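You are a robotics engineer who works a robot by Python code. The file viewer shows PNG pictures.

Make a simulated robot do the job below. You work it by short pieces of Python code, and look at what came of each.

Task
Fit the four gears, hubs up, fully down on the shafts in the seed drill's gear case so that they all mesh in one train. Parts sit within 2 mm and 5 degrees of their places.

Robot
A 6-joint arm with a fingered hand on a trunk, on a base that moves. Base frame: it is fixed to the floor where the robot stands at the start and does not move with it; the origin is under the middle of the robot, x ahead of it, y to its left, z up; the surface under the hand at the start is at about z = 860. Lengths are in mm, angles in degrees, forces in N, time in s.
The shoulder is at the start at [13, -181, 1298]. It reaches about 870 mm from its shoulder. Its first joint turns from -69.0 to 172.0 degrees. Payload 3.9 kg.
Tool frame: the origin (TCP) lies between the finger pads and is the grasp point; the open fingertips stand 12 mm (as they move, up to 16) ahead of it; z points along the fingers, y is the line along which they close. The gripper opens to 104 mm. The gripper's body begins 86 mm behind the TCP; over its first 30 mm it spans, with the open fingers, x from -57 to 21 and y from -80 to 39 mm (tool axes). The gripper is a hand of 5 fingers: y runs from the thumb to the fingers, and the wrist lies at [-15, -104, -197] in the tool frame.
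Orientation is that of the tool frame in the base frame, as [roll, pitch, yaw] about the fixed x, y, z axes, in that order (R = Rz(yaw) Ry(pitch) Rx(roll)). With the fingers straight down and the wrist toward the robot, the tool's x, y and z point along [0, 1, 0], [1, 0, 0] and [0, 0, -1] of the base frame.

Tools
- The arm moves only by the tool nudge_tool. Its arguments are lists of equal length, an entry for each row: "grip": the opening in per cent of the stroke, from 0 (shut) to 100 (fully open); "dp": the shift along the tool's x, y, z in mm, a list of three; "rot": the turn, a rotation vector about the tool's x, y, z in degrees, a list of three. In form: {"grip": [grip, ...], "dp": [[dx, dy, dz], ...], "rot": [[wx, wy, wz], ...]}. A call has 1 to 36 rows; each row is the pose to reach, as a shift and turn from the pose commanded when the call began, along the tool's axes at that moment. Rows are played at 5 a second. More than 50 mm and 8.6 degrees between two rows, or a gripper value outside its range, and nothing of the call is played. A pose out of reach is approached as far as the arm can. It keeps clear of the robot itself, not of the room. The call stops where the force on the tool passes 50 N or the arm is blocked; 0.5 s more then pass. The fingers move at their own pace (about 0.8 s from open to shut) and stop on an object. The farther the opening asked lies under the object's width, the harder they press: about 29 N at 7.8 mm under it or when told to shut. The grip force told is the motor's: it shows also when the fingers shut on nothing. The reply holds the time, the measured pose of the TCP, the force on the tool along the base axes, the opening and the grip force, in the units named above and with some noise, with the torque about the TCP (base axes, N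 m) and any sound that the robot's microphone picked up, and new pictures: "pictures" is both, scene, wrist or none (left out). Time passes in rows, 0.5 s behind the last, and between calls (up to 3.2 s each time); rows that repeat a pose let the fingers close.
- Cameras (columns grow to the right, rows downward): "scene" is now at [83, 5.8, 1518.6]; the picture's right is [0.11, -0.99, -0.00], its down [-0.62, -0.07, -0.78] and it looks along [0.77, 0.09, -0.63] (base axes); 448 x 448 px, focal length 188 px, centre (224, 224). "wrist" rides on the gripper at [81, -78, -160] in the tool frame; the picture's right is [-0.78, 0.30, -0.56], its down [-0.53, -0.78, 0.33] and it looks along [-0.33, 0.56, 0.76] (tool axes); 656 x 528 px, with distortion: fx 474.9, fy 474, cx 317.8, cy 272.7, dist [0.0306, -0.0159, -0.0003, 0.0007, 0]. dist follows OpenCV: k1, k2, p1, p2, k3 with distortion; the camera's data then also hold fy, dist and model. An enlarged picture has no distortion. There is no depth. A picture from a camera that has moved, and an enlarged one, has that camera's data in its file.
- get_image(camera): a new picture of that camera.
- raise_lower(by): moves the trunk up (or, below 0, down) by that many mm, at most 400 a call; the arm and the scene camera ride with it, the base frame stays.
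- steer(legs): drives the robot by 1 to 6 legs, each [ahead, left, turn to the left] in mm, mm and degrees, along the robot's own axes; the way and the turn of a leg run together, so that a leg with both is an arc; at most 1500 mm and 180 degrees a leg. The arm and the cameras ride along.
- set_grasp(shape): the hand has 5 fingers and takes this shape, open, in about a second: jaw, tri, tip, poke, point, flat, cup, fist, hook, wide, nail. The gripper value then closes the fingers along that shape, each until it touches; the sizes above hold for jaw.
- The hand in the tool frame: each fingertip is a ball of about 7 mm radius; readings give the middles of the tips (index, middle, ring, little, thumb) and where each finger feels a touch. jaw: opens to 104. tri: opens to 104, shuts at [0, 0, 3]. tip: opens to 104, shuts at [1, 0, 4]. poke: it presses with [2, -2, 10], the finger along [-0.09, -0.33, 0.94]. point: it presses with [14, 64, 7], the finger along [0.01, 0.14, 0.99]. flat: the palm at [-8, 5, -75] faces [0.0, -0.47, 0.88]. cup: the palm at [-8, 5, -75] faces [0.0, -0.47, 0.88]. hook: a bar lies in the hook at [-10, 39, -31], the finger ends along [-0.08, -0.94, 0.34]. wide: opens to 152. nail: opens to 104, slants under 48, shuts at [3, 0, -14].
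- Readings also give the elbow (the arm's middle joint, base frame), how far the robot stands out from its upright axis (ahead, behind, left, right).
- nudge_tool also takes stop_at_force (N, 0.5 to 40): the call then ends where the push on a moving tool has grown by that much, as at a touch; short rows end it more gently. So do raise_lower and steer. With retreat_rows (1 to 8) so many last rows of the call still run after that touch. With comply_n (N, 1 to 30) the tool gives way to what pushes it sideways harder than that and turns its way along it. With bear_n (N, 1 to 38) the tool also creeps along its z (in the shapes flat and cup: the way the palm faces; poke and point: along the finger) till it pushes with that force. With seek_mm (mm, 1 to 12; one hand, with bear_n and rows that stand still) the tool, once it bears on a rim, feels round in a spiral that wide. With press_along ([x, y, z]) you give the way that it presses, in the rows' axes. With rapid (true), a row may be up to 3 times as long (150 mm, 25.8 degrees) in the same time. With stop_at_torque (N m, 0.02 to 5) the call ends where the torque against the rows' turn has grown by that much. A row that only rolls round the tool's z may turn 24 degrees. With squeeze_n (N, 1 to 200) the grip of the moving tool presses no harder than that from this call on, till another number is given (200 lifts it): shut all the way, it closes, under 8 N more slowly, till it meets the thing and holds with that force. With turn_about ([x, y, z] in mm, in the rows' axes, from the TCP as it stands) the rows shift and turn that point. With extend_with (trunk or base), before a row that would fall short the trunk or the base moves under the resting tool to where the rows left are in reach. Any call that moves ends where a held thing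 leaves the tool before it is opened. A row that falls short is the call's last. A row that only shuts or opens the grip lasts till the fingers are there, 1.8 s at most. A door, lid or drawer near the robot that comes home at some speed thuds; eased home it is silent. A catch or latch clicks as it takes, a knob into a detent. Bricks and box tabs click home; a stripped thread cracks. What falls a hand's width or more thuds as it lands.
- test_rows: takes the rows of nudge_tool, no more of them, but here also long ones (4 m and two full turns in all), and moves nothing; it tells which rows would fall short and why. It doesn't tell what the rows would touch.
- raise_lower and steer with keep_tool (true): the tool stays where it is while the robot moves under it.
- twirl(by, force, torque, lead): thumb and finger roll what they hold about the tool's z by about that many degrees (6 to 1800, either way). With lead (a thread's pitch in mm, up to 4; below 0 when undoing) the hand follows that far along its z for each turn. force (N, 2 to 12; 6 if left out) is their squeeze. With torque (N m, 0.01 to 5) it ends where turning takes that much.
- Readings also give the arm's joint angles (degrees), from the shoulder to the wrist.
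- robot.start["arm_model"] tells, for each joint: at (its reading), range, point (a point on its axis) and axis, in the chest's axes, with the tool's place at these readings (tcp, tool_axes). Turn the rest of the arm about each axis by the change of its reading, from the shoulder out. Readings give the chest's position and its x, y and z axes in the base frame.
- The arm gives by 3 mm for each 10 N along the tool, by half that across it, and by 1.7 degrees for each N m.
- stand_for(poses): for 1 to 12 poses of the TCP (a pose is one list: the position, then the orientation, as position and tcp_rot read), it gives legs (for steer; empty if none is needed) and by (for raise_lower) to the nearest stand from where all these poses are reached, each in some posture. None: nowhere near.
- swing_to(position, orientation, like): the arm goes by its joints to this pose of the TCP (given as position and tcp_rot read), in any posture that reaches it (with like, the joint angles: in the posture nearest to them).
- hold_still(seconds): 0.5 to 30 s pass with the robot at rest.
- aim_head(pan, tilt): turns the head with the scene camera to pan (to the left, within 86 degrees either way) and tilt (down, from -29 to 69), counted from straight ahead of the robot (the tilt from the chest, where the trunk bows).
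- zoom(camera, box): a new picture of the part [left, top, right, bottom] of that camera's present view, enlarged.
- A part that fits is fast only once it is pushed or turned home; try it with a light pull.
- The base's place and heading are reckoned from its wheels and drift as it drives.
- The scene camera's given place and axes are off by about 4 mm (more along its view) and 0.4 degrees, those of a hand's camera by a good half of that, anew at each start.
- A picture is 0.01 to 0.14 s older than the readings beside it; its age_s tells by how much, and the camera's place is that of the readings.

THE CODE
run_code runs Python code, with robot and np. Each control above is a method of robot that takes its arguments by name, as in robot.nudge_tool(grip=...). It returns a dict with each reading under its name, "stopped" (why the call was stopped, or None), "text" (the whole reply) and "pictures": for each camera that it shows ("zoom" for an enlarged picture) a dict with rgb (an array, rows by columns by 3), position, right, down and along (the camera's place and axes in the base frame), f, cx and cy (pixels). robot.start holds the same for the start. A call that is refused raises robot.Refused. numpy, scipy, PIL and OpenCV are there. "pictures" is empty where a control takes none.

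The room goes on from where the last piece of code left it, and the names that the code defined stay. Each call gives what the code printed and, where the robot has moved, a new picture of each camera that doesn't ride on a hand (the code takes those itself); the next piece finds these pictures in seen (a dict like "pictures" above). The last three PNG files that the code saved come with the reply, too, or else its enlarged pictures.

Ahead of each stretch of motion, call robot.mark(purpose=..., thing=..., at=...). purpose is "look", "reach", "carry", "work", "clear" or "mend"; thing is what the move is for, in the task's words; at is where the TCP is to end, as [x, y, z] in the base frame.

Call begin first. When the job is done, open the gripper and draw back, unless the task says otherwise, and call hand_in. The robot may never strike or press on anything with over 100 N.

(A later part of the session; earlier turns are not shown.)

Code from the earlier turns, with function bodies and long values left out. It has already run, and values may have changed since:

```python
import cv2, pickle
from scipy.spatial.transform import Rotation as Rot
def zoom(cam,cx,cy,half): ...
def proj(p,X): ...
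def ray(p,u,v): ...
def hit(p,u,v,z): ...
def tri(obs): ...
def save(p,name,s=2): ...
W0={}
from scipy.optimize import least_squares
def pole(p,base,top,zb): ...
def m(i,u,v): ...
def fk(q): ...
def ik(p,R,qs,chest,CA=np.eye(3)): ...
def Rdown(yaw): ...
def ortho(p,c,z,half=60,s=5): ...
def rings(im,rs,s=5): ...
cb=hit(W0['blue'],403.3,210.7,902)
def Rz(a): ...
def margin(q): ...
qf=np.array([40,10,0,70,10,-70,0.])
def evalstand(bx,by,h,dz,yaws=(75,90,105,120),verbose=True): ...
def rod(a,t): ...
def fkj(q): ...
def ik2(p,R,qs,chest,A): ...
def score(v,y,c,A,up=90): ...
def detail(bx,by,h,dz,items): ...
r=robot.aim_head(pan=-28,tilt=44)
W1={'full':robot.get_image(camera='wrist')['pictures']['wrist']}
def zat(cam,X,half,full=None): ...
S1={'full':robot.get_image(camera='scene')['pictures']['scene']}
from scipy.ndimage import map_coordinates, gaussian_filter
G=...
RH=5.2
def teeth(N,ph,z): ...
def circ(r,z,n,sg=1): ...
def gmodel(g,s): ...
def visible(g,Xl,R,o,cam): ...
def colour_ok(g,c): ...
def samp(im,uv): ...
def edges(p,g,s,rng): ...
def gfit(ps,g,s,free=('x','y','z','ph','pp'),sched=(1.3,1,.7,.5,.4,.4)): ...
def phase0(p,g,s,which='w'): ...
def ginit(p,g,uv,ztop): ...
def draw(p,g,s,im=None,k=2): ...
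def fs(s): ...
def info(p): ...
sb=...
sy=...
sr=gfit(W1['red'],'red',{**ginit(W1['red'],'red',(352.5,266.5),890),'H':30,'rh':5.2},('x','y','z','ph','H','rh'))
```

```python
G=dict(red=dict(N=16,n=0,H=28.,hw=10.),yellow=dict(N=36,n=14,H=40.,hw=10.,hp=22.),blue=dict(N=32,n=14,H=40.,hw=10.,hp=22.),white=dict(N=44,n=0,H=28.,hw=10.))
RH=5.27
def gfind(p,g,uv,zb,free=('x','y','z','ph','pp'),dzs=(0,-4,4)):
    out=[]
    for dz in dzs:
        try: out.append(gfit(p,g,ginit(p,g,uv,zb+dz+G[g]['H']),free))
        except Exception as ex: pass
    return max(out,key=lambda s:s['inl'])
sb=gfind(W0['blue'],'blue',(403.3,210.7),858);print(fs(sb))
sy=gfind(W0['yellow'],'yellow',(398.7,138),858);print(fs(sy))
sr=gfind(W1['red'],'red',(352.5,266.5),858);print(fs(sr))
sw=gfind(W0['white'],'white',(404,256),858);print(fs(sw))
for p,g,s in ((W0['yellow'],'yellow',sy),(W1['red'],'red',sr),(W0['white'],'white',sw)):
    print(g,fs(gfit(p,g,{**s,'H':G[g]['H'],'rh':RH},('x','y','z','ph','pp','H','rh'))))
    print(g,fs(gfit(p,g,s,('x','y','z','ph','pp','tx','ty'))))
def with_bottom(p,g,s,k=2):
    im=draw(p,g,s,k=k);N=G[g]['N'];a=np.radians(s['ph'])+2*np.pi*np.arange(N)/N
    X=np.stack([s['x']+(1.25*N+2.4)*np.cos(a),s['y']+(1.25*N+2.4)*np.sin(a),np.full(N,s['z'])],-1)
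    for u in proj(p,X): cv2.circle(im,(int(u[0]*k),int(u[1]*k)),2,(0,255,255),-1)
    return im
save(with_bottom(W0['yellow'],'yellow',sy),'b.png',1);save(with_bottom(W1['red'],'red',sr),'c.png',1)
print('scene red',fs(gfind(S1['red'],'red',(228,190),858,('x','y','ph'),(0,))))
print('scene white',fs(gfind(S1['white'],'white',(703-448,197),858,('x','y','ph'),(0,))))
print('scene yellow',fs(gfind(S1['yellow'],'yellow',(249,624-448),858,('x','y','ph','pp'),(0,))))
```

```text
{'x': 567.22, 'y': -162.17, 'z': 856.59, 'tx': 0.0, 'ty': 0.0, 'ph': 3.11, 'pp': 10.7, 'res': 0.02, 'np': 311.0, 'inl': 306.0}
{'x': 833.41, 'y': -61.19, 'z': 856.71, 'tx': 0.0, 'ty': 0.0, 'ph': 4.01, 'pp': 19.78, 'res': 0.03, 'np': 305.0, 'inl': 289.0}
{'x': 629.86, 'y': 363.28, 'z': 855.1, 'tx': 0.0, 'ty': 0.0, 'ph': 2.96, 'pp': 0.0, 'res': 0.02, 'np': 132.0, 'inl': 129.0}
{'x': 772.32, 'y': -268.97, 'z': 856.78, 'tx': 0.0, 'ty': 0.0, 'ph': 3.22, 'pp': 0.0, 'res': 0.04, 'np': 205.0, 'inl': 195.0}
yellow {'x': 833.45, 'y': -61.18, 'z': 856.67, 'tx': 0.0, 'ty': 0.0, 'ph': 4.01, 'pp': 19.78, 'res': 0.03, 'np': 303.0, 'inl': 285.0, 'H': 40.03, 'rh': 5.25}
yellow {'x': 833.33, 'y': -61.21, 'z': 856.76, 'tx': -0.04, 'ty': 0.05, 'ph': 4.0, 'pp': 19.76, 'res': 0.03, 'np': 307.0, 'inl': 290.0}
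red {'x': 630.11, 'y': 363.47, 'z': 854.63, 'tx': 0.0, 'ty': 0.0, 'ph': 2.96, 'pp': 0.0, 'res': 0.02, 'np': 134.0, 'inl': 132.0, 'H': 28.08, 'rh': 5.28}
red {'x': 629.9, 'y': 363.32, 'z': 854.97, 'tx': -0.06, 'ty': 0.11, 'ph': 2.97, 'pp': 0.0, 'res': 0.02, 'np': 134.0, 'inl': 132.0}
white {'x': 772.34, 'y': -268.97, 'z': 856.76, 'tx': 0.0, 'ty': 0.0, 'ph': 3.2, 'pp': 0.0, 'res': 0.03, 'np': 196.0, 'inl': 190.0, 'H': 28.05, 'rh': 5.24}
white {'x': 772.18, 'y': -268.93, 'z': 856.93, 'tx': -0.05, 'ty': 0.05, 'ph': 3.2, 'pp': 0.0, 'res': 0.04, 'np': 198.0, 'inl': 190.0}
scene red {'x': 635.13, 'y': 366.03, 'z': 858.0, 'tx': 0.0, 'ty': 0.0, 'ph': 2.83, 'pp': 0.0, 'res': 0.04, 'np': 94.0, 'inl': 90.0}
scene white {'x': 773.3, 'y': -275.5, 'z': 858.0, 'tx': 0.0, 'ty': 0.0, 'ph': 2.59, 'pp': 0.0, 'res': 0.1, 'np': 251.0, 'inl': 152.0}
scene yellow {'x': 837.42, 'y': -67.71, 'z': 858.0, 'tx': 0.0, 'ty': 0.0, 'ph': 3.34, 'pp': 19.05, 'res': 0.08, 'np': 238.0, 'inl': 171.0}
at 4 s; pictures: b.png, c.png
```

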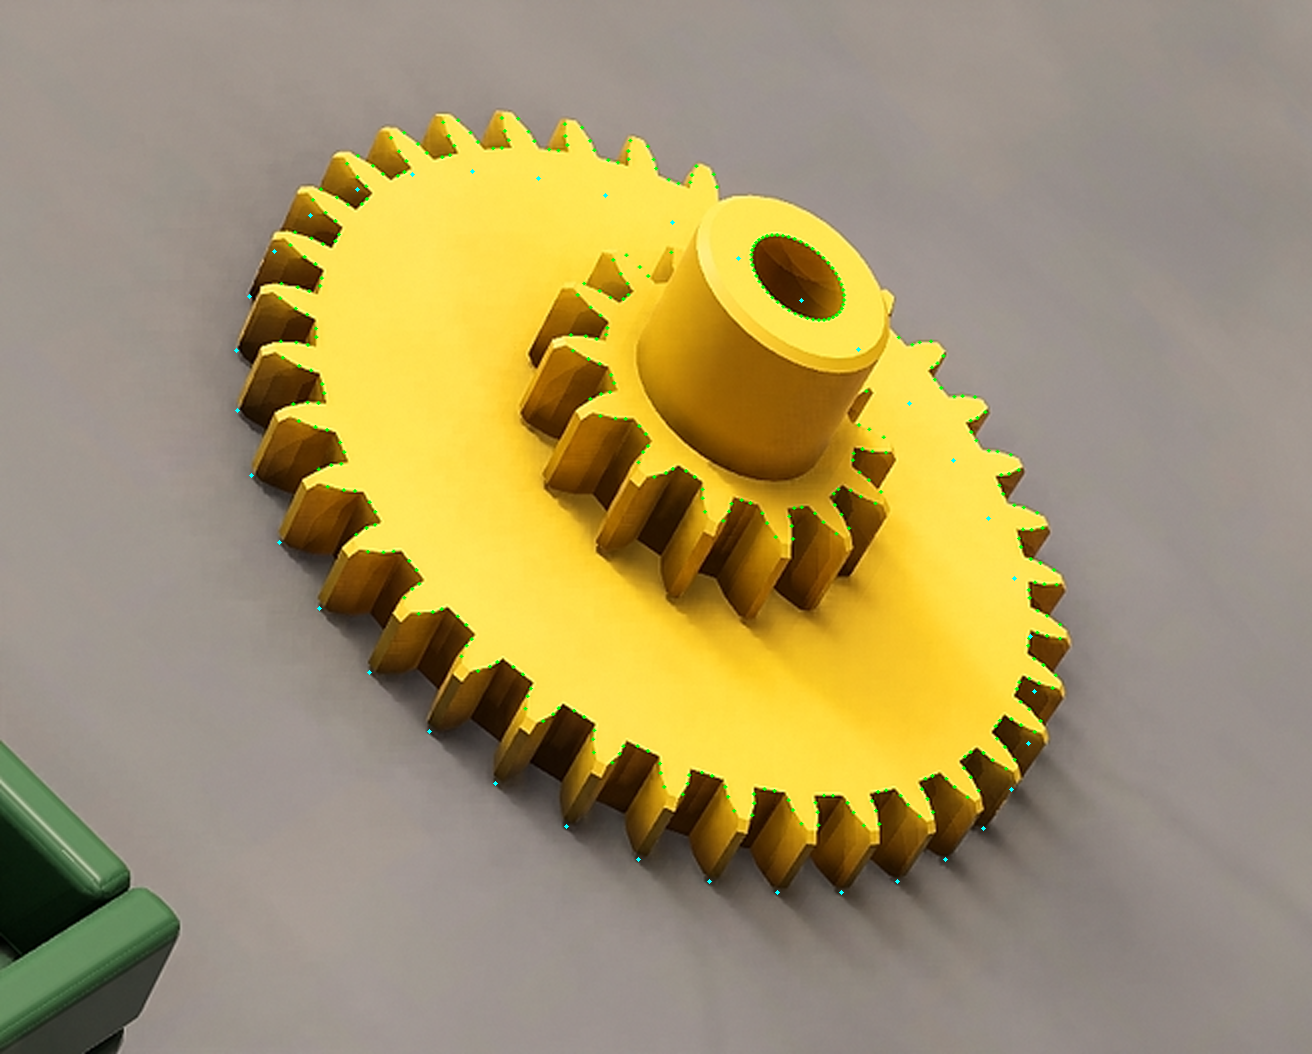

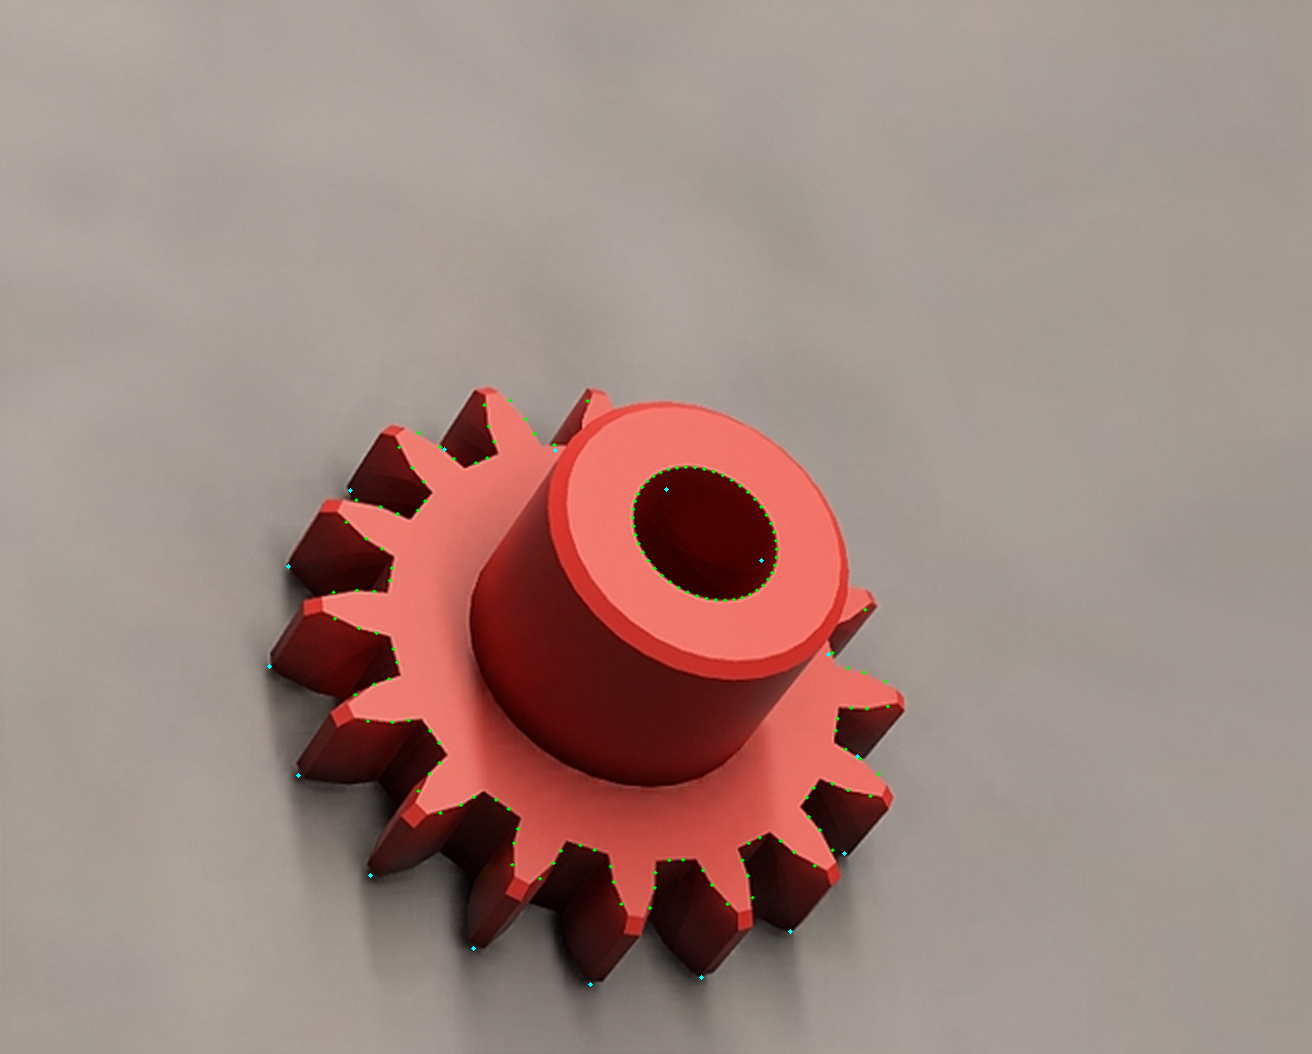

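```python
last=r
def chest(r): return np.array(r['chest position']),np.array(r['chest axes']).T
c,A=chest(last);qa=np.array(last['joint angles'])
for z in (975,):
    qb,e,el=ik2([628,360,z],Rdown(130),qf,c,A);print(qb,e)
    for t in np.linspace(0,1,11):
        q=qa+(qb-qa)*t;p,R,pts,axs=fkj(q);p=A@p+c;R=A@R
        print(round(t,1),p.round(),'z',R[:,2],'cam',(p+R@[81,-78,-160]).round(),'wrist',(A@pts[4]+c).round())
```

```text
[ 47.04 -12.83   0.    62.22 -13.02 -72.34   5.85] 0.05129780561484406
0.0 [ 536.  200. 1067.] z [-0. -0. -1.] cam [ 425.  213. 1227.] wrist [ 465.  122. 1265.]
0.1 [ 513.  292. 1120.] z [-0.17  0.46 -0.87] cam [ 432.  227. 1286.] wrist [ 472.  130. 1269.]
0.2 [ 491.  351. 1207.] z [-0.38  0.8  -0.46] cam [ 459.  214. 1343.] wrist [ 482.  137. 1272.]
0.3 [ 494.  366. 1308.] z [-0.47  0.87  0.13] cam [ 509.  181. 1372.] wrist [ 494.  145. 1273.]
0.4 [ 536.  341. 1390.] z [-0.31  0.67  0.68] cam [ 572.  151. 1356.] wrist [ 509.  153. 1271.]
0.5 [ 613.  298. 1421.] z [0.1  0.3  0.95] cam [ 623.  145. 1299.] wrist [ 524.  164. 1265.]
0.6 [ 699.  262. 1386.] z [ 0.6  -0.05  0.8 ] cam [ 641.  170. 1224.] wrist [ 540.  179. 1254.]
0.7 [ 762.  253. 1294.] z [ 0.92 -0.24  0.3 ] cam [ 623.  219. 1161.] wrist [ 552.  198. 1238.]
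0.8 [ 773.  275. 1173.] z [ 0.91 -0.23 -0.33] cam [ 583.  275. 1129.] wrist [ 561.  221. 1218.]
0.9 [ 725.  317. 1057.] z [ 0.56 -0.11 -0.82] cam [ 543.  328. 1127.] wrist [ 563.  250. 1196.]
1.0 [628. 360. 975.] z [-0.  0. -1.] cam [ 516.  372. 1135.] wrist [ 558.  281. 1172.]
at 4 s; pictures: none, as the robot has not moved
```

```python
robot.mark(purpose='reach',thing='red gear',at=[628,360,985])
r=robot.set_grasp(shape='tri');print(r['fingertips'],r['opening'])
qb,e,el=ik2([628,360,985],Rdown(130),qf,c,A)
try:
    r=robot.swing_to(position=[628,360,985],orientation=[180,0,130],like=[float(v) for v in qb]);print(r['text'])
except robot.Refused as ex: print('refused',ex)
```

```text
[[8.2, 58.0, 2.6], [-9.5, 58.9, 4.2], [-24.5, -7.0, -52.3], [-35.6, -9.7, -53.9], [-0.5, -59.1, 2.5]] 102.2
t: 12.2
position: [627.7, 360.7, 983.7]
tcp_rot: [-179.9, -0.1, 130.1]
wrist_force: [0.1, -0.5, 1.1]
wrist_torque: [0.02, 0.04, 0.01]
opening: 102.2
grasp_force: 0.0
shape: tri
fingertips: [[8.2, 58.0, 2.6], [-9.5, 58.9, 4.2], [-24.7, -7.0, -55.0], [-37.9, -7.9, -62.0], [0.5, -59.9, 2.4]]
joint angles: [47.4, -13.2, 0.0, 63.8, -13.3, -74.3, 5.5]
elbow: [311.1, 109.2, 1099.9]
trunk travel left (down, up): [-400.0, 57.0]
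robot x, y, heading: [40.9, 23.0, 39.7]
stands out: [747.0, 320.0, 284.0, 294.0]
chest position: [19.3, 3.6, 1297.1]
chest axes: [[0.7704, 0.6375, -0.0115], [-0.6375, 0.7704, 0.0013], [0.0098, 0.0063, 0.9999]]
head pan, tilt: [-28.0, 44.1]
at 12 s; pictures: scene
```

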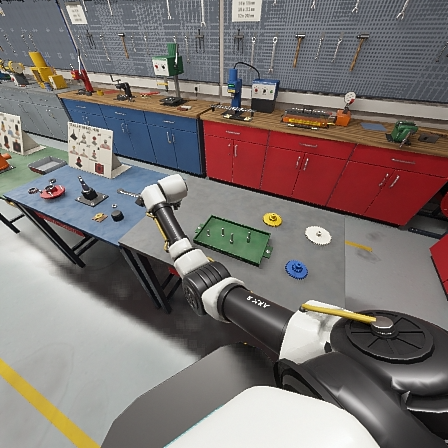

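```python
last=r
W2={'full':robot.get_image(camera='wrist')['pictures']['wrist']}
W2['red']=zat('wrist',[629.5,363,870],50,W2['full'])
print(info(W2['full']))
def regear(p,g,s,free=('x','y','z','ph','pp')):
    # start from a predicted pose: find the bore first, then fit
    best=None
    for dx,dy in ((0,0),(2,0),(-2,0),(0,2),(0,-2),(3,3),(-3,3),(3,-3),(-3,-3)):
        try: t=gfit(p,g,{**s,'x':s['x']+dx,'y':s['y']+dy},('x','y','ph','pp'),(2,1.5,1,.7))
        except Exception: continue
        if best is None or t['inl']>best['inl']: best=t
    uv=proj(p,gmodel(g,best)[0][-48:].mean(0))[0]
    cands=[gfit(p,g,best,free)]
    try: cands.append(gfind(p,g,uv,s['z'],free))
    except Exception: pass
    return max(cands,key=lambda s:s['inl'])
sr2=regear(W2['red'],'red',{**sr,'z':856.5});print(fs(sr2))
S2={'full':robot.get_image(camera='scene')['pictures']['scene']}
S2['case']=zat('scene',[660,130,890],30,S2['full'])
for g,s in (('blue',sb),('yellow',sy),('white',sw)): S2[g]=zat('scene',[s['x'],s['y'],875],20,S2['full'])
save(W2['full'],'a.png',1.5);save(draw(W2['red'],'red',sr2),'b.png',.6);save(S2['case'],'c.png',2)
```

```text
{'position': [515.9, 369.5, 1144.1], 'right': [0.7269, -0.4018, 0.557], 'down': [-0.2503, -0.9102, -0.3299], 'along': [0.6395, 0.1003, -0.7622], 'f': 474.9, 'cx': 317.8, 'cy': 272.7, 'fy': 474.0, 'dist': [0.0306, -0.0159, -0.0003, 0.0007, 0.0], 'model': 'radial', 'age_s': 0.043}
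{'x': 629.08, 'y': 360.94, 'z': 856.16, 'tx': 0.0, 'ty': 0.0, 'ph': 2.98, 'pp': 0.0, 'res': 0.02, 'np': 132.0, 'inl': 130.0}
at 12 s; pictures: a.png, b.png, c.png
```

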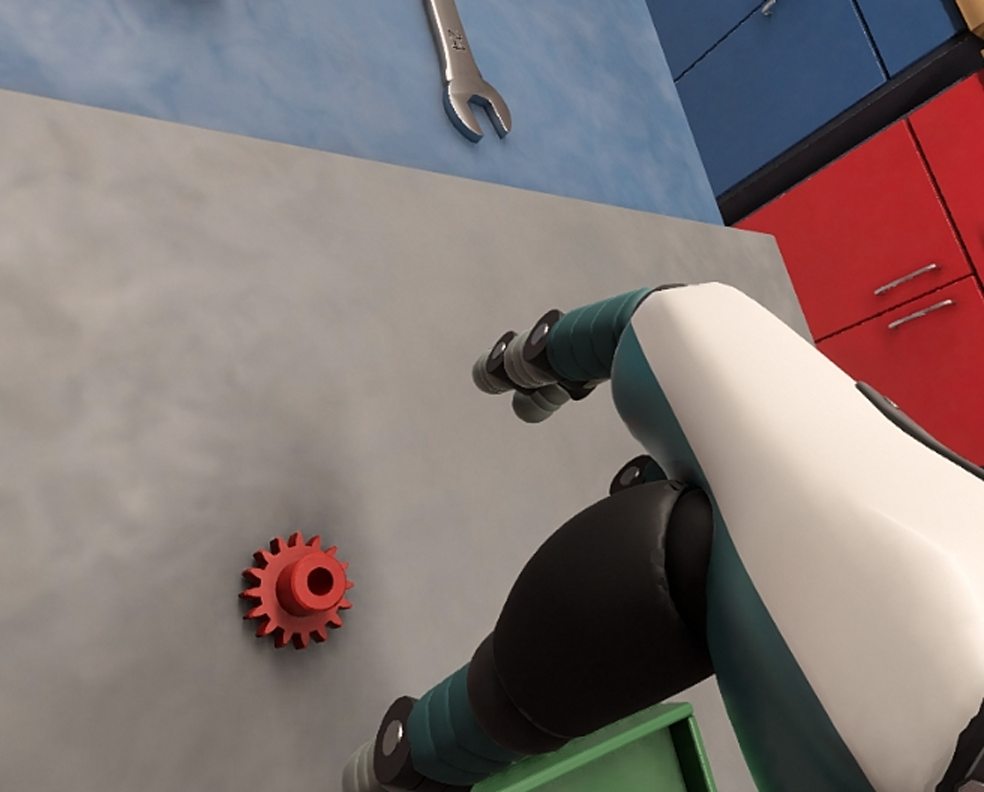

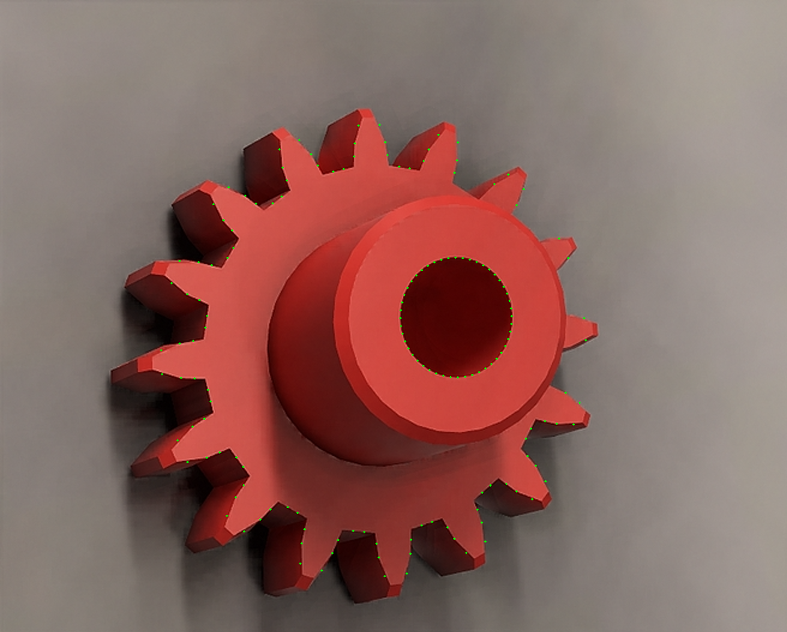

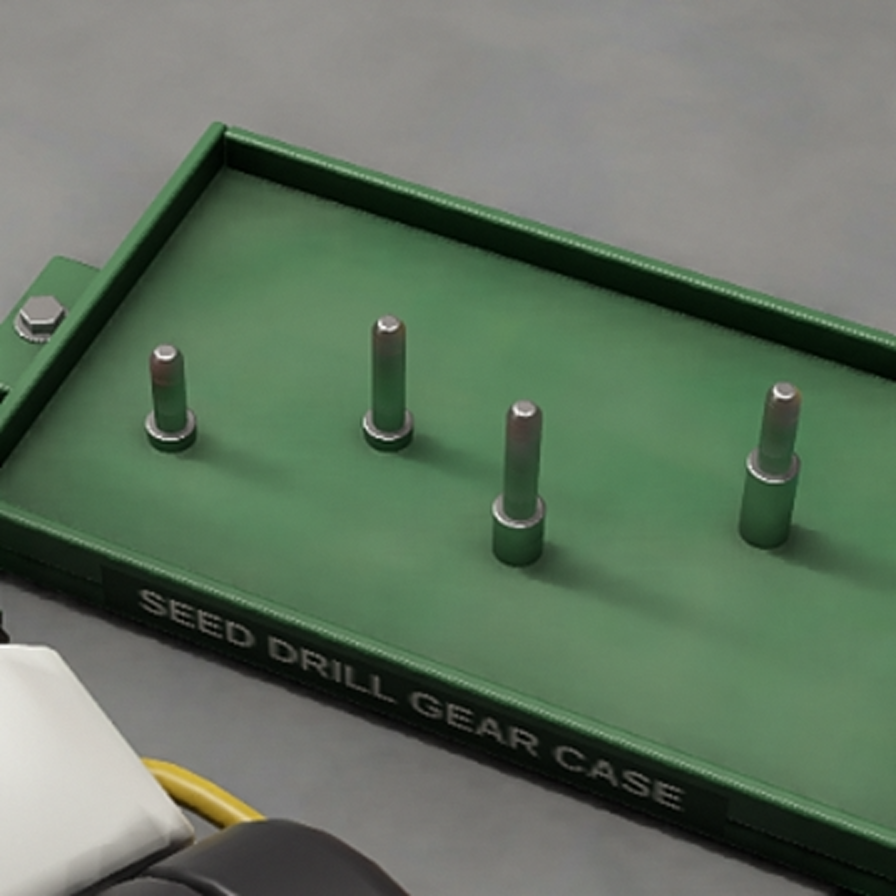

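```python
for i in range(4):
    w=robot.get_image(camera='wrist');p=w['pictures']['wrist'];print(p['position'],np.round(p['along'],4).tolist(),[k for k in w if k!='pictures'],w.get('position'),w.get('tcp_rot'))
print(w['text'])
def Rof(r): return Rot.from_euler('xyz',r['tcp_rot'],degrees=True).as_matrix()
for rr,pp in ((robot.start,robot.start['pictures']['wrist']),(last,W2['full'])):
    R=Rof(rr);print(R.T@(pp['position']-np.array(rr['position'])),np.round(R.T@pp['right'],4).tolist(),np.round(R.T@pp['along'],4).tolist())
```

```text
[ 515.9  369.5 1144.1] [0.6395, 0.1003, -0.7622] ['stopped', 'text', 'taken'] None None
[ 515.9  369.5 1144.1] [0.6395, 0.1003, -0.7622] ['stopped', 'text', 'taken'] None None
[ 515.9  369.5 1144.1] [0.6395, 0.1003, -0.7622] ['stopped', 'text', 'taken'] None None
[ 515.9  369.5 1144.1] [0.6395, 0.1003, -0.7622] ['stopped', 'text', 'taken'] None None
taken
[  79.65  -77.75 -157.95] [-0.7751, 0.295, -0.5587] [-0.335, 0.558, 0.7593]
[  79.02  -80.13 -160.12] [-0.7746, 0.2962, -0.5589] [-0.3365, 0.5551, 0.7606]
at 12 s; pictures: none, as the robot has not moved
```

```python
CMD=[np.array([628.,360,985]),Rdown(130)]
LOG=[]
def brief(r): print('t',r['t'],'pos',r['position'],'rot',r['tcp_rot'],'F',r['wrist_force'],'T',r['wrist_torque'],'open',r['opening'],'gf',r['grasp_force'],'stopped',r['stopped'])
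def rows_of(poses):
    p0,R0_=CMD
    return dict(grip=[float(g) for p,R,g in poses],dp=[[float(v) for v in R0_.T@(np.array(p)-p0)] for p,R,g in poses],rot=[[float(v) for v in np.degrees(Rot.from_matrix(R0_.T@R).as_rotvec())] for p,R,g in poses])
def play(poses,**kw):
    global last
    r=robot.nudge_tool(**rows_of(poses),**kw);last=r;LOG.append(r)
    if r['stopped'] or any(k in kw for k in('bear_n','comply_n')): CMD[0],CMD[1]=np.array(r['position'],float),Rof(r)
    else: CMD[0],CMD[1]=np.array(poses[-1][0],float),poses[-1][1]
    brief(r);return r
def ease(t): return t*t*(3-2*t)
def line(p1,R1,g0,g1,n,start=None,e=ease):
    p0,Ra=start if start is not None else CMD;w=Rot.from_matrix(R1@Ra.T).as_rotvec()
    return [(p0+(np.array(p1,float)-p0)*e(i/n),Rot.from_rotvec(w*e(i/n)).as_matrix()@Ra,g0+(g1-g0)*min(1,1.4*i/n)) for i in range(1,n+1)]
robot.mark(purpose='reach',thing='red gear',at=[629,362,885])
r=play(line([629,362,885],Rdown(130),100,42,7))
print(r['text'])
W3={'full':robot.get_image(camera='wrist')['pictures']['wrist']}
W3['red']=zat('wrist',[629,361,875],75,W3['full'])
print(info(W3['full']),Rof(r).T@(W3['full']['position']-np.array(r['position'])))
sr3=regear(W3['red'],'red',sr2);print(fs(sr3))
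im=cv2.resize(W3['full']['rgb'],None,fx=2,fy=2,interpolation=cv2.INTER_CUBIC)
for f in r['fingertips']:
    X=np.array(r['position'])+Rof(r)@f;u=proj(W3['full'],X)[0];cv2.circle(im,(int(u[0]*2),int(u[1]*2)),int(2*7*475/((X-W3['full']['position'])@W3['full']['along'])),(0,255,0),1)
save(im,'a.png',1)
```

```text
t 14.1 pos [629.1, 362.8, 885.0] rot [-179.9, 0.0, 130.1] F [0.2, -0.5, 0.4] T [-0.02, -0.03, -0.04] open 37.5 gf 0.0 stopped None
t: 14.1
position: [629.1, 362.8, 885.0]
tcp_rot: [-179.9, 0.0, 130.1]
wrist_force: [0.2, -0.5, 0.4]
wrist_torque: [-0.02, -0.03, -0.04]
opening: 37.5
grasp_force: 0.0
shape: tri
fingertips: [[8.7, 25.9, 3.7], [-9.7, 24.2, 3.4], [-24.6, -6.7, -56.3], [-36.8, -7.2, -62.8], [0.0, -22.8, 1.6]]
joint angles: [44.4, -11.9, 0.0, 50.1, -13.8, -57.9, 8.4]
elbow: [306.8, 101.3, 1086.8]
joints allow a turn about the tool's z of: [50.0, -50.0]
trunk travel left (down, up): [-400.0, 57.0]
robot x, y, heading: [40.9, 23.0, 39.7]
stands out: [736.0, 320.0, 284.0, 294.0]
chest position: [19.4, 3.6, 1297.1]
chest axes: [[0.7704, 0.6375, -0.0115], [-0.6375, 0.7704, 0.0014], [0.0098, 0.0063, 0.9999]]
head pan, tilt: [-28.0, 44.1]
{'position': [518.0, 374.4, 1045.3], 'right': [0.7271, -0.4012, 0.5573], 'down': [-0.2491, -0.9104, -0.3304], 'along': [0.6399, 0.1014, -0.7618], 'f': 474.9, 'cx': 317.8, 'cy': 272.7, 'fy': 474.0, 'dist': [0.0306, -0.0159, -0.0003, 0.0007, 0.0], 'model': 'radial', 'age_s': 0.039} [  80.44  -77.79 -160.16]
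{'x': 630.18, 'y': 363.67, 'z': 857.09, 'tx': 0.0, 'ty': 0.0, 'ph': 3.12, 'pp': 0.0, 'res': 0.02, 'np': 91.0, 'inl': 90.0}
at 14 s; pictures: scene, a.png
```

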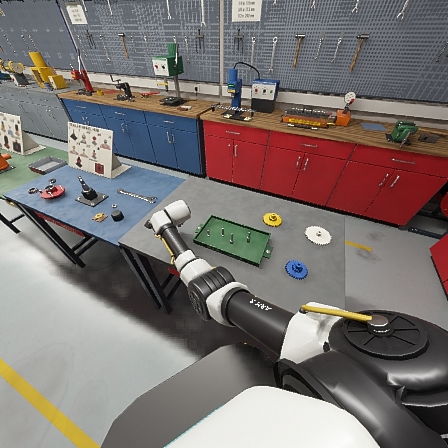

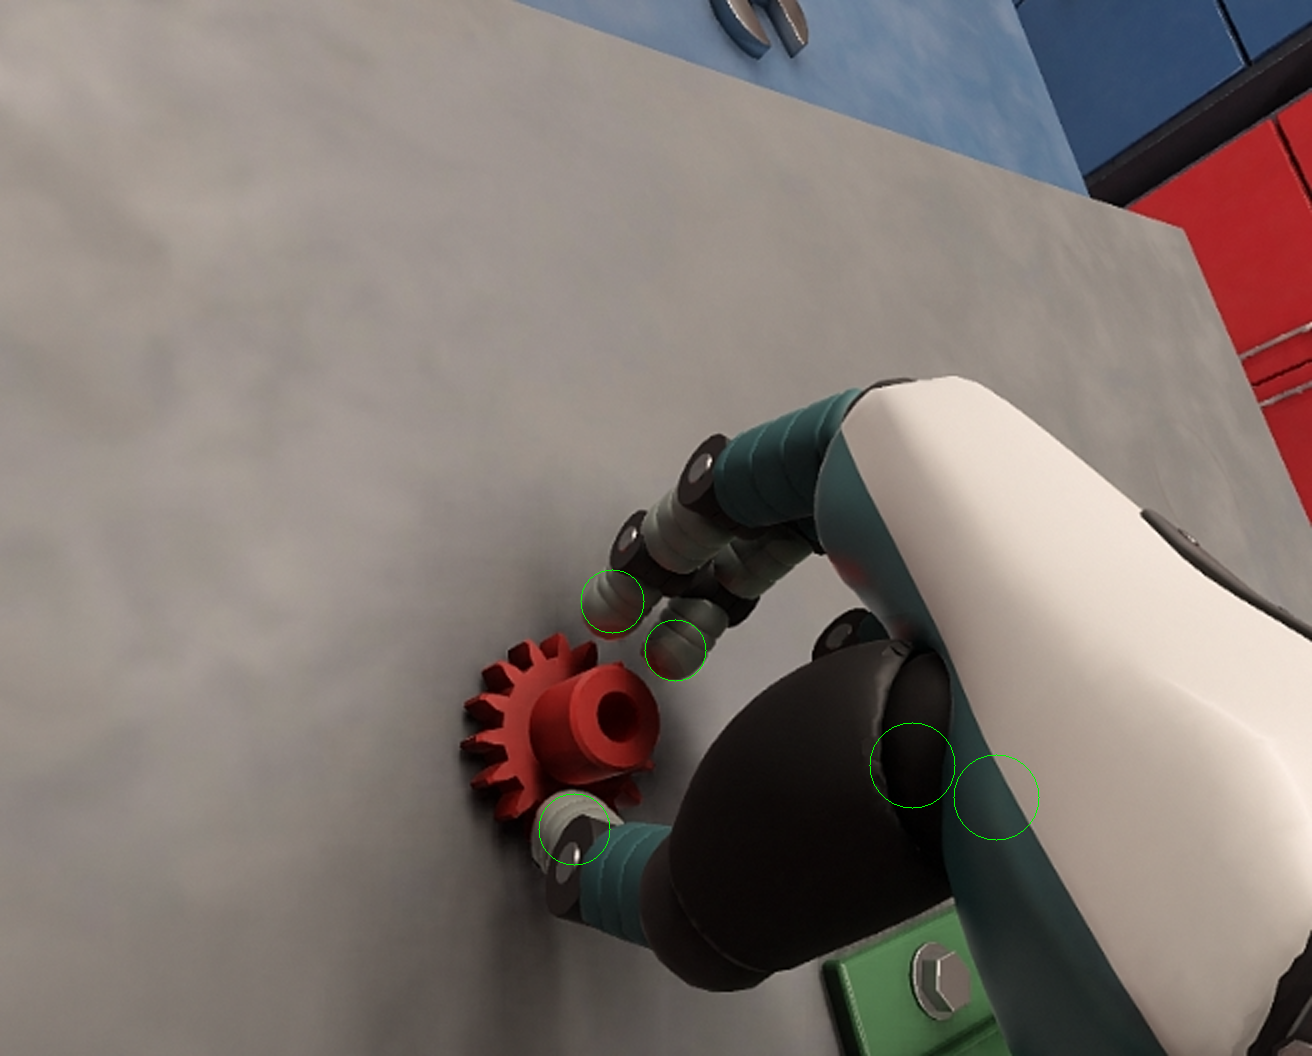

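```python
robot.mark(purpose='reach',thing='red gear',at=[629,362,880])
P_=np.array([629.,362,880])
r=play([(P_,Rdown(130),42),(P_,Rdown(130),0)],squeeze_n=20)
print(r['text'])
def intool(p,s):
    # gear pose in the tool frame, by way of the wrist camera's mount (free of pose noise)
    Rt,pt=campose(p);R=Rot.from_rotvec(np.radians([s['tx'],s['ty'],0])).as_matrix()
    return Rt.T@(np.array([s['x'],s['y'],s['z']])-pt),Rt.T@R[:,2]
MP=np.array([80.,-78.2,-159.7])
ax=np.array([[-.775,.2957,-.5586],[-.535,-.7775,.331],[-.3355,.5555,.7605]]).T;U,_,Vt=np.linalg.svd(ax);MR=U@Vt
def campose(p):
    Rc=np.stack([p['right'],p['down'],p['along']],1);U,_,Vt=np.linalg.svd(Rc);Rt=U@Vt@MR.T
    return Rt,p['position']-Rt@MP
def tcpcam(p):
    Rt,pt=campose(p);return pt,Rot.from_matrix(Rt).as_euler('xyz',degrees=True)
W4={'full':robot.get_image(camera='wrist')['pictures']['wrist']}
W4['red']=zat('wrist',[629,362,873],75,W4['full'])
ALL=('x','y','z','ph','pp','tx','ty')
sr4=regear(W4['red'],'red',sr3,ALL);print(fs(sr4),intool(W4['full'],sr4),tcpcam(W4['full']))
save(draw(W4['red'],'red',sr4),'a.png',.8)
```

```text
t 15.7 pos [629.4, 362.0, 882.1] rot [-179.9, -0.1, 130.1] F [0.6, 0.2, 1.3] T [0.03, -0.02, 0.01] open 23.5 gf 5.8 stopped None
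t: 15.7
position: [629.4, 362.0, 882.1]
tcp_rot: [-179.9, -0.1, 130.1]
wrist_force: [0.6, 0.2, 1.3]
wrist_torque: [0.03, -0.02, 0.01]
opening: 23.5
grasp_force: 5.8
shape: tri
fingertips: [[7.9, 16.5, 2.3], [-9.0, 15.0, 2.9], [-24.6, -6.7, -56.3], [-36.8, -7.2, -62.8], [0.1, -16.2, 2.0]]
touch: [[8.3, 17.1, 10.2], -, -, -, [-0.1, -10.2, 3.4]]
joint angles: [44.4, -11.8, 0.0, 49.3, -13.7, -57.1, 8.5]
elbow: [309.9, 99.4, 1083.7]
joints allow a turn about the tool's z of: [50.0, -50.0]
trunk travel left (down, up): [-400.0, 57.0]
robot x, y, heading: [40.9, 23.0, 39.7]
stands out: [729.0, 320.0, 284.0, 294.0]
chest position: [19.1, 3.4, 1297.1]
chest axes: [[0.7704, 0.6375, -0.0113], [-0.6375, 0.7704, 0.0014], [0.0096, 0.0061, 0.9999]]
head pan, tilt: [-28.0, 44.1]
{'x': 631.12, 'y': 361.63, 'z': 856.66, 'tx': -0.53, 'ty': 0.31, 'ph': 3.25, 'pp': 0.0, 'res': 0.01, 'np': 71.0, 'inl': 70.0} (array([-0.53,  0.75, 24.05]), array([ 0.  ,  0.01, -1.  ])) (array([630.22, 361.57, 880.72]), array([-179.95,   -0.01,  130.13]))
at 16 s; pictures: scene, a.png
```

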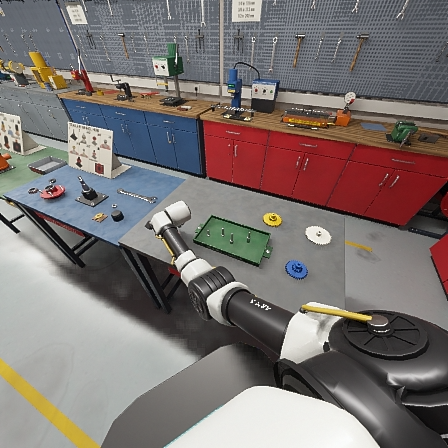

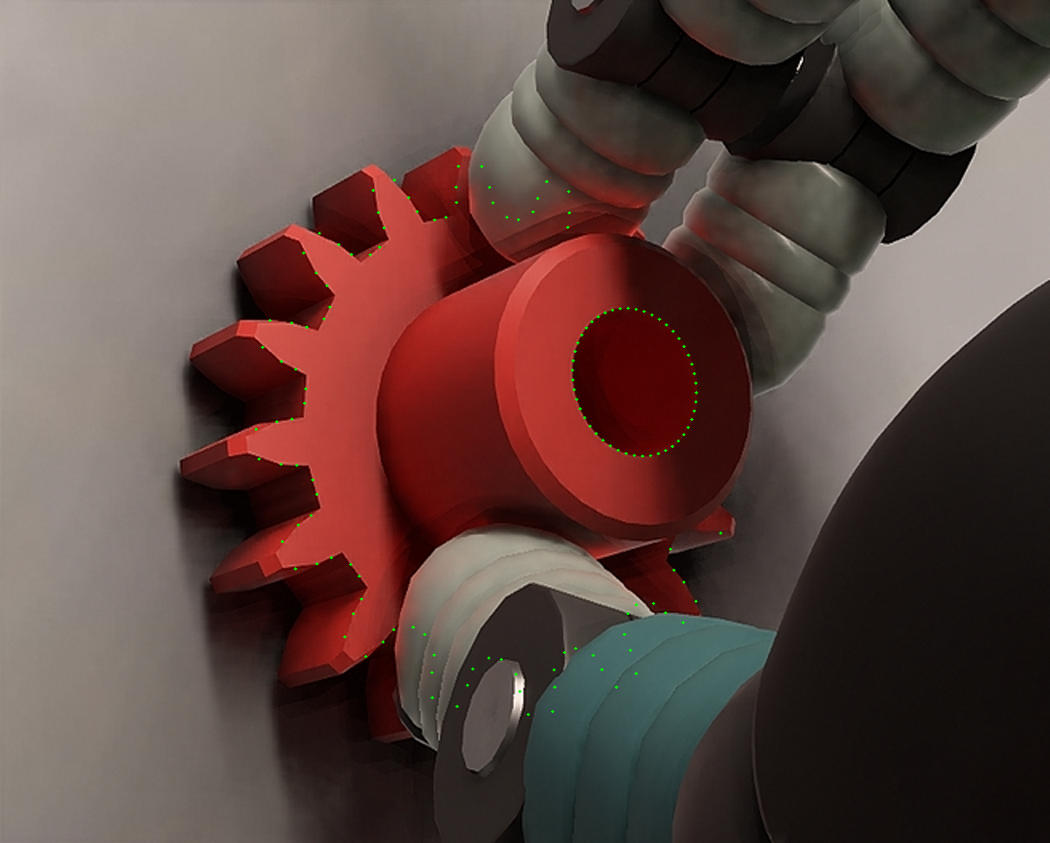

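```python
W4={'full':robot.get_image(camera='wrist')['pictures']['wrist']}
W4['red']=zat('wrist',[629,362,873],75,W4['full'])
sr4=regear(W4['red'],'red',sr4,ALL);print(fs(sr4),intool(W4['full'],sr4),tcpcam(W4['full']))
save(draw(W4['red'],'red',sr4),'a.png',.8)
# shafts: top centres from the scene picture of this stand and the wrist picture
top1,e=tri([(W1['s1'],1030-656,294),(S2['case'],166/2,353/2)]);print(top1,e)
for zt in (900,903,906): print(zt,hit(W1['s1'],1030-656,294,zt))
for zt in (870,873,876): print(zt,hit(W1['s1'],917-656,346.5,zt))
def pole2(p,base,top,zb): 
    B,T=pole(p,base,top,zb);return np.r_[B,T[2]]
for k,(b,t) in {1:((171,426),(166,353)),2:((388,426),(388,324)),3:((519,510),(524,409)),4:((773,464),(785,391))}.items():
    print(k,pole2(S2['case'],np.array(b)/2,np.array(t)/2,{1:873,2:873,3:885,4:897}[k]))
save(W1['s1'],'b.png',2)
```

```text
{'x': 631.15, 'y': 361.63, 'z': 856.59, 'tx': -0.51, 'ty': 0.36, 'ph': 3.25, 'pp': 0.0, 'res': 0.01, 'np': 75.0, 'inl': 75.0} (array([-0.55,  0.77, 24.13]), array([ 0.  ,  0.01, -1.  ])) (array([630.22, 361.57, 880.72]), array([-179.95,   -0.01,  130.13]))
[652.09 213.08 918.16] [[15.3, 0.9], [-2.0, 2.9]]
900 [663.03 214.22 900.  ]
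903 [660.85 214.19 903.  ]
906 [658.68 214.15 906.  ]
870 [662.08 214.27 870.  ]
873 [660.1  214.23 873.  ]
876 [658.11 214.2  876.  ]
1 [666.17 216.57 873.   905.24]
2 [679.68 151.9  873.   917.64]
3 [644.76 105.75 885.   928.5 ]
4 [666.82  35.36 897.   928.2 ]
at 16 s; pictures: a.png, b.png
```

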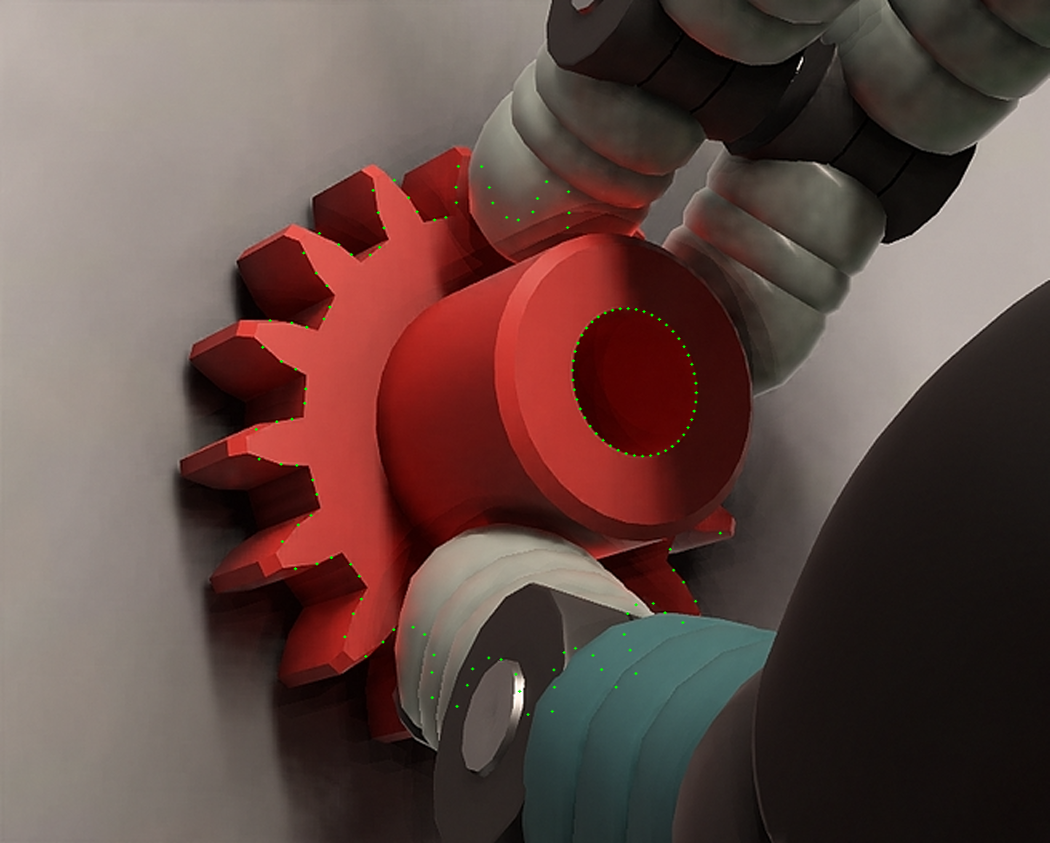

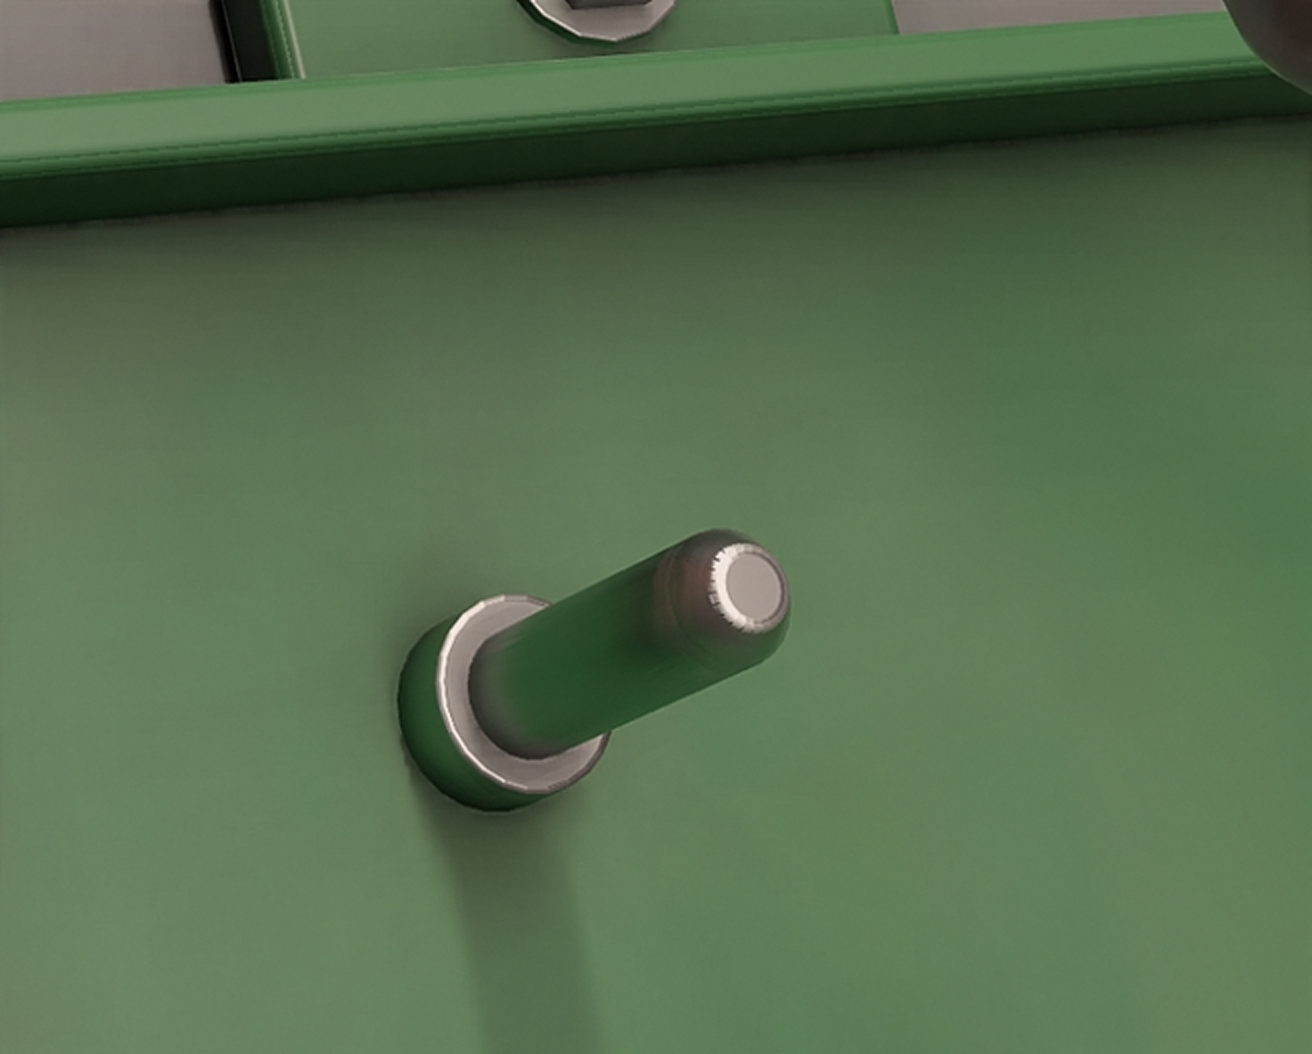

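```python
def bez(ctrl,R1,g0,g1,n,start=None,gspan=(0,.7),rspan=(.1,.95)):
    p0,Ra=start if start is not None else CMD
    C=np.array([p0]+[np.array(c,float) for c in ctrl]);ts=np.linspace(0,1,400)
    from math import comb
    k=len(C)-1;B=sum(comb(k,i)*(ts**i*(1-ts)**(k-i))[:,None]*C[i] for i in range(k+1))
    s=np.r_[0,np.cumsum(np.linalg.norm(np.diff(B,axis=0),axis=1))];s/=s[-1]
    w=Rot.from_matrix(R1@Ra.T).as_rotvec();out=[]
    for i in range(1,n+1):
        u=ease(i/n);p=np.array([np.interp(u,s,B[:,j]) for j in range(3)])
        fr=np.clip((u-rspan[0])/(rspan[1]-rspan[0]),0,1);fg=np.clip((u-gspan[0])/(gspan[1]-gspan[0]),0,1)
        out.append((p,Rot.from_rotvec(w*fr).as_matrix()@Ra,g0+(g1-g0)*fg))
    return out
robot.mark(purpose='carry',thing='red gear',at=[660,214,984])
path=[(CMD[0].copy(),CMD[1],0)]+bez([[629,362,975],[640,310,990],[660,214,984]],Rdown(125),0,0,11)
print(robot.test_rows(**rows_of(path))['text'])
r=play(path);print(r['text'])
W5={'full':robot.get_image(camera='wrist')['pictures']['wrist']}
save(W5['full'],'a.png',2)
```

```text
every row is in reach
fingertips at the last pose, as now bent (base frame): [[669.0, 230.0, 981.0], [678.0, 216.0, 981.0], [669.0, 190.0, 1041.0], [674.0, 180.0, 1047.0], [647.0, 205.0, 982.0]]
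t 17.8 pos [639.1, 315.2, 973.4] rot [179.8, -0.2, 127.4] F [-0.2, -0.8, 0.8] T [-0.03, 0.01, -0.06] open 1.6 gf 0.2 stopped stopped in row 9: the held thing left the tool; the commanded pose is now the measured one
t: 17.8
position: [639.1, 315.2, 973.4]
tcp_rot: [179.8, -0.2, 127.4]
wrist_force: [-0.2, -0.8, 0.8]
wrist_torque: [-0.03, 0.01, -0.06]
opening: 1.6
grasp_force: 0.2
shape: tri
fingertips: [[9.3, 9.1, 4.5], [-7.9, 5.7, 4.2], [-24.6, -6.7, -56.3], [-36.0, -8.1, -61.7], [0.4, -8.1, 3.3]]
joint angles: [42.3, -9.6, 0.0, 72.0, -11.1, -76.7, 5.1]
elbow: [313.2, 82.7, 1074.8]
joints allow a turn about the tool's z of: [80.0, -70.0]
trunk travel left (down, up): [-400.0, 57.0]
robot x, y, heading: [40.9, 23.0, 39.7]
stands out: [698.0, 320.0, 284.0, 294.0]
chest position: [19.5, 4.6, 1296.9]
chest axes: [[0.7704, 0.6375, -0.0119], [-0.6375, 0.7705, 0.0008], [0.0097, 0.007, 0.9999]]
head pan, tilt: [-28.0, 44.1]
stopped in row 9: the held thing left the tool; the commanded pose is now the measured one
at 18 s; pictures: scene, a.png
```

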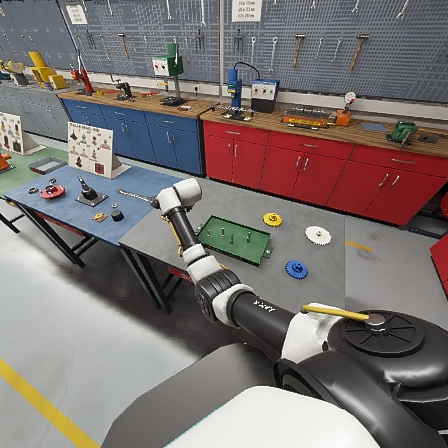

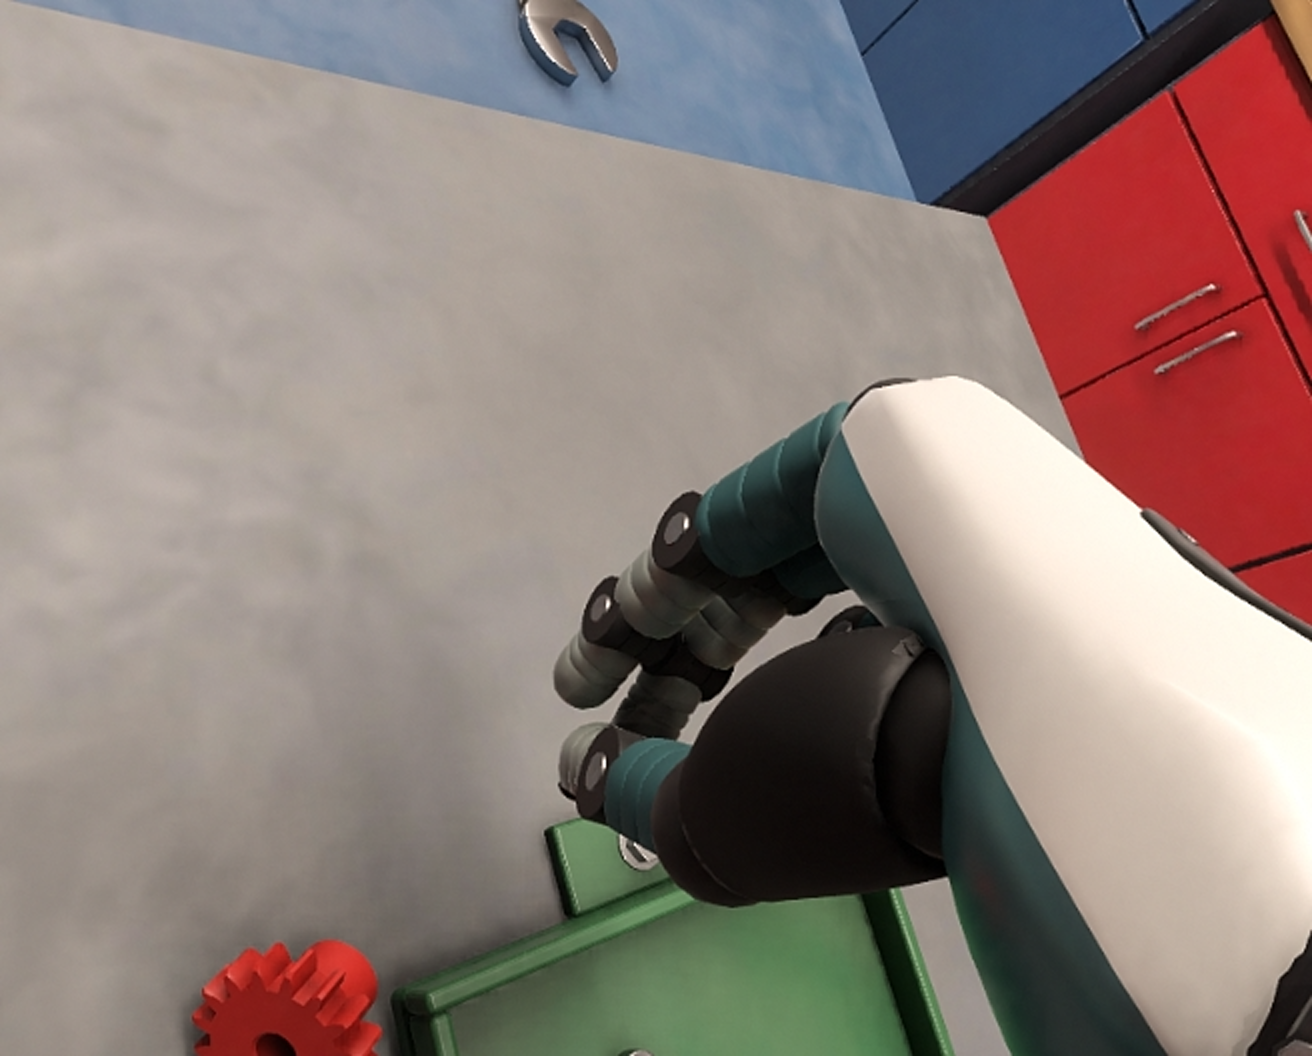

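```python
robot.mark(purpose='mend',thing='red gear',at=[float(v) for v in CMD[0]])
r=robot.hold_still(seconds=0.5);last=r;print(r['text'])
W5={'full':robot.get_image(camera='wrist')['pictures']['wrist']}
S5={'full':robot.get_image(camera='scene')['pictures']['scene']}
S5['z']=zat('scene',[600,280,870],37,S5['full'])
save(W5['full'],'a.png',2);save(S5['z'],'b.png',2)
```

```text
t: 18.6
position: [637.7, 314.6, 973.6]
tcp_rot: [179.7, -0.2, 127.6]
wrist_force: [-0.7, 0.0, -0.5]
mean force: [0.06, -0.14, 0.02]
wrist_torque: [0.0, -0.01, -0.01]
opening: 0.0
grasp_force: 20.4
shape: tri
fingertips: [[8.9, 4.6, 2.7], [-8.0, 2.0, 2.6], [-25.6, -7.0, -60.6], [-36.0, -8.1, -66.9], [1.9, -1.8, 1.6]]
joint angles: [42.1, -9.6, 0.0, 72.2, -11.1, -76.9, 5.1]
elbow: [312.5, 85.6, 1072.6]
trunk travel left (down, up): [-400.0, 57.0]
robot x, y, heading: [40.9, 23.0, 39.7]
stands out: [694.0, 320.0, 284.0, 294.0]
chest position: [19.6, 4.2, 1296.4]
chest axes: [[0.7704, 0.6375, -0.0114], [-0.6375, 0.7704, 0.0015], [0.0098, 0.0061, 0.9999]]
head pan, tilt: [-28.0, 44.1]
at 19 s; pictures: scene, a.png, b.png
```

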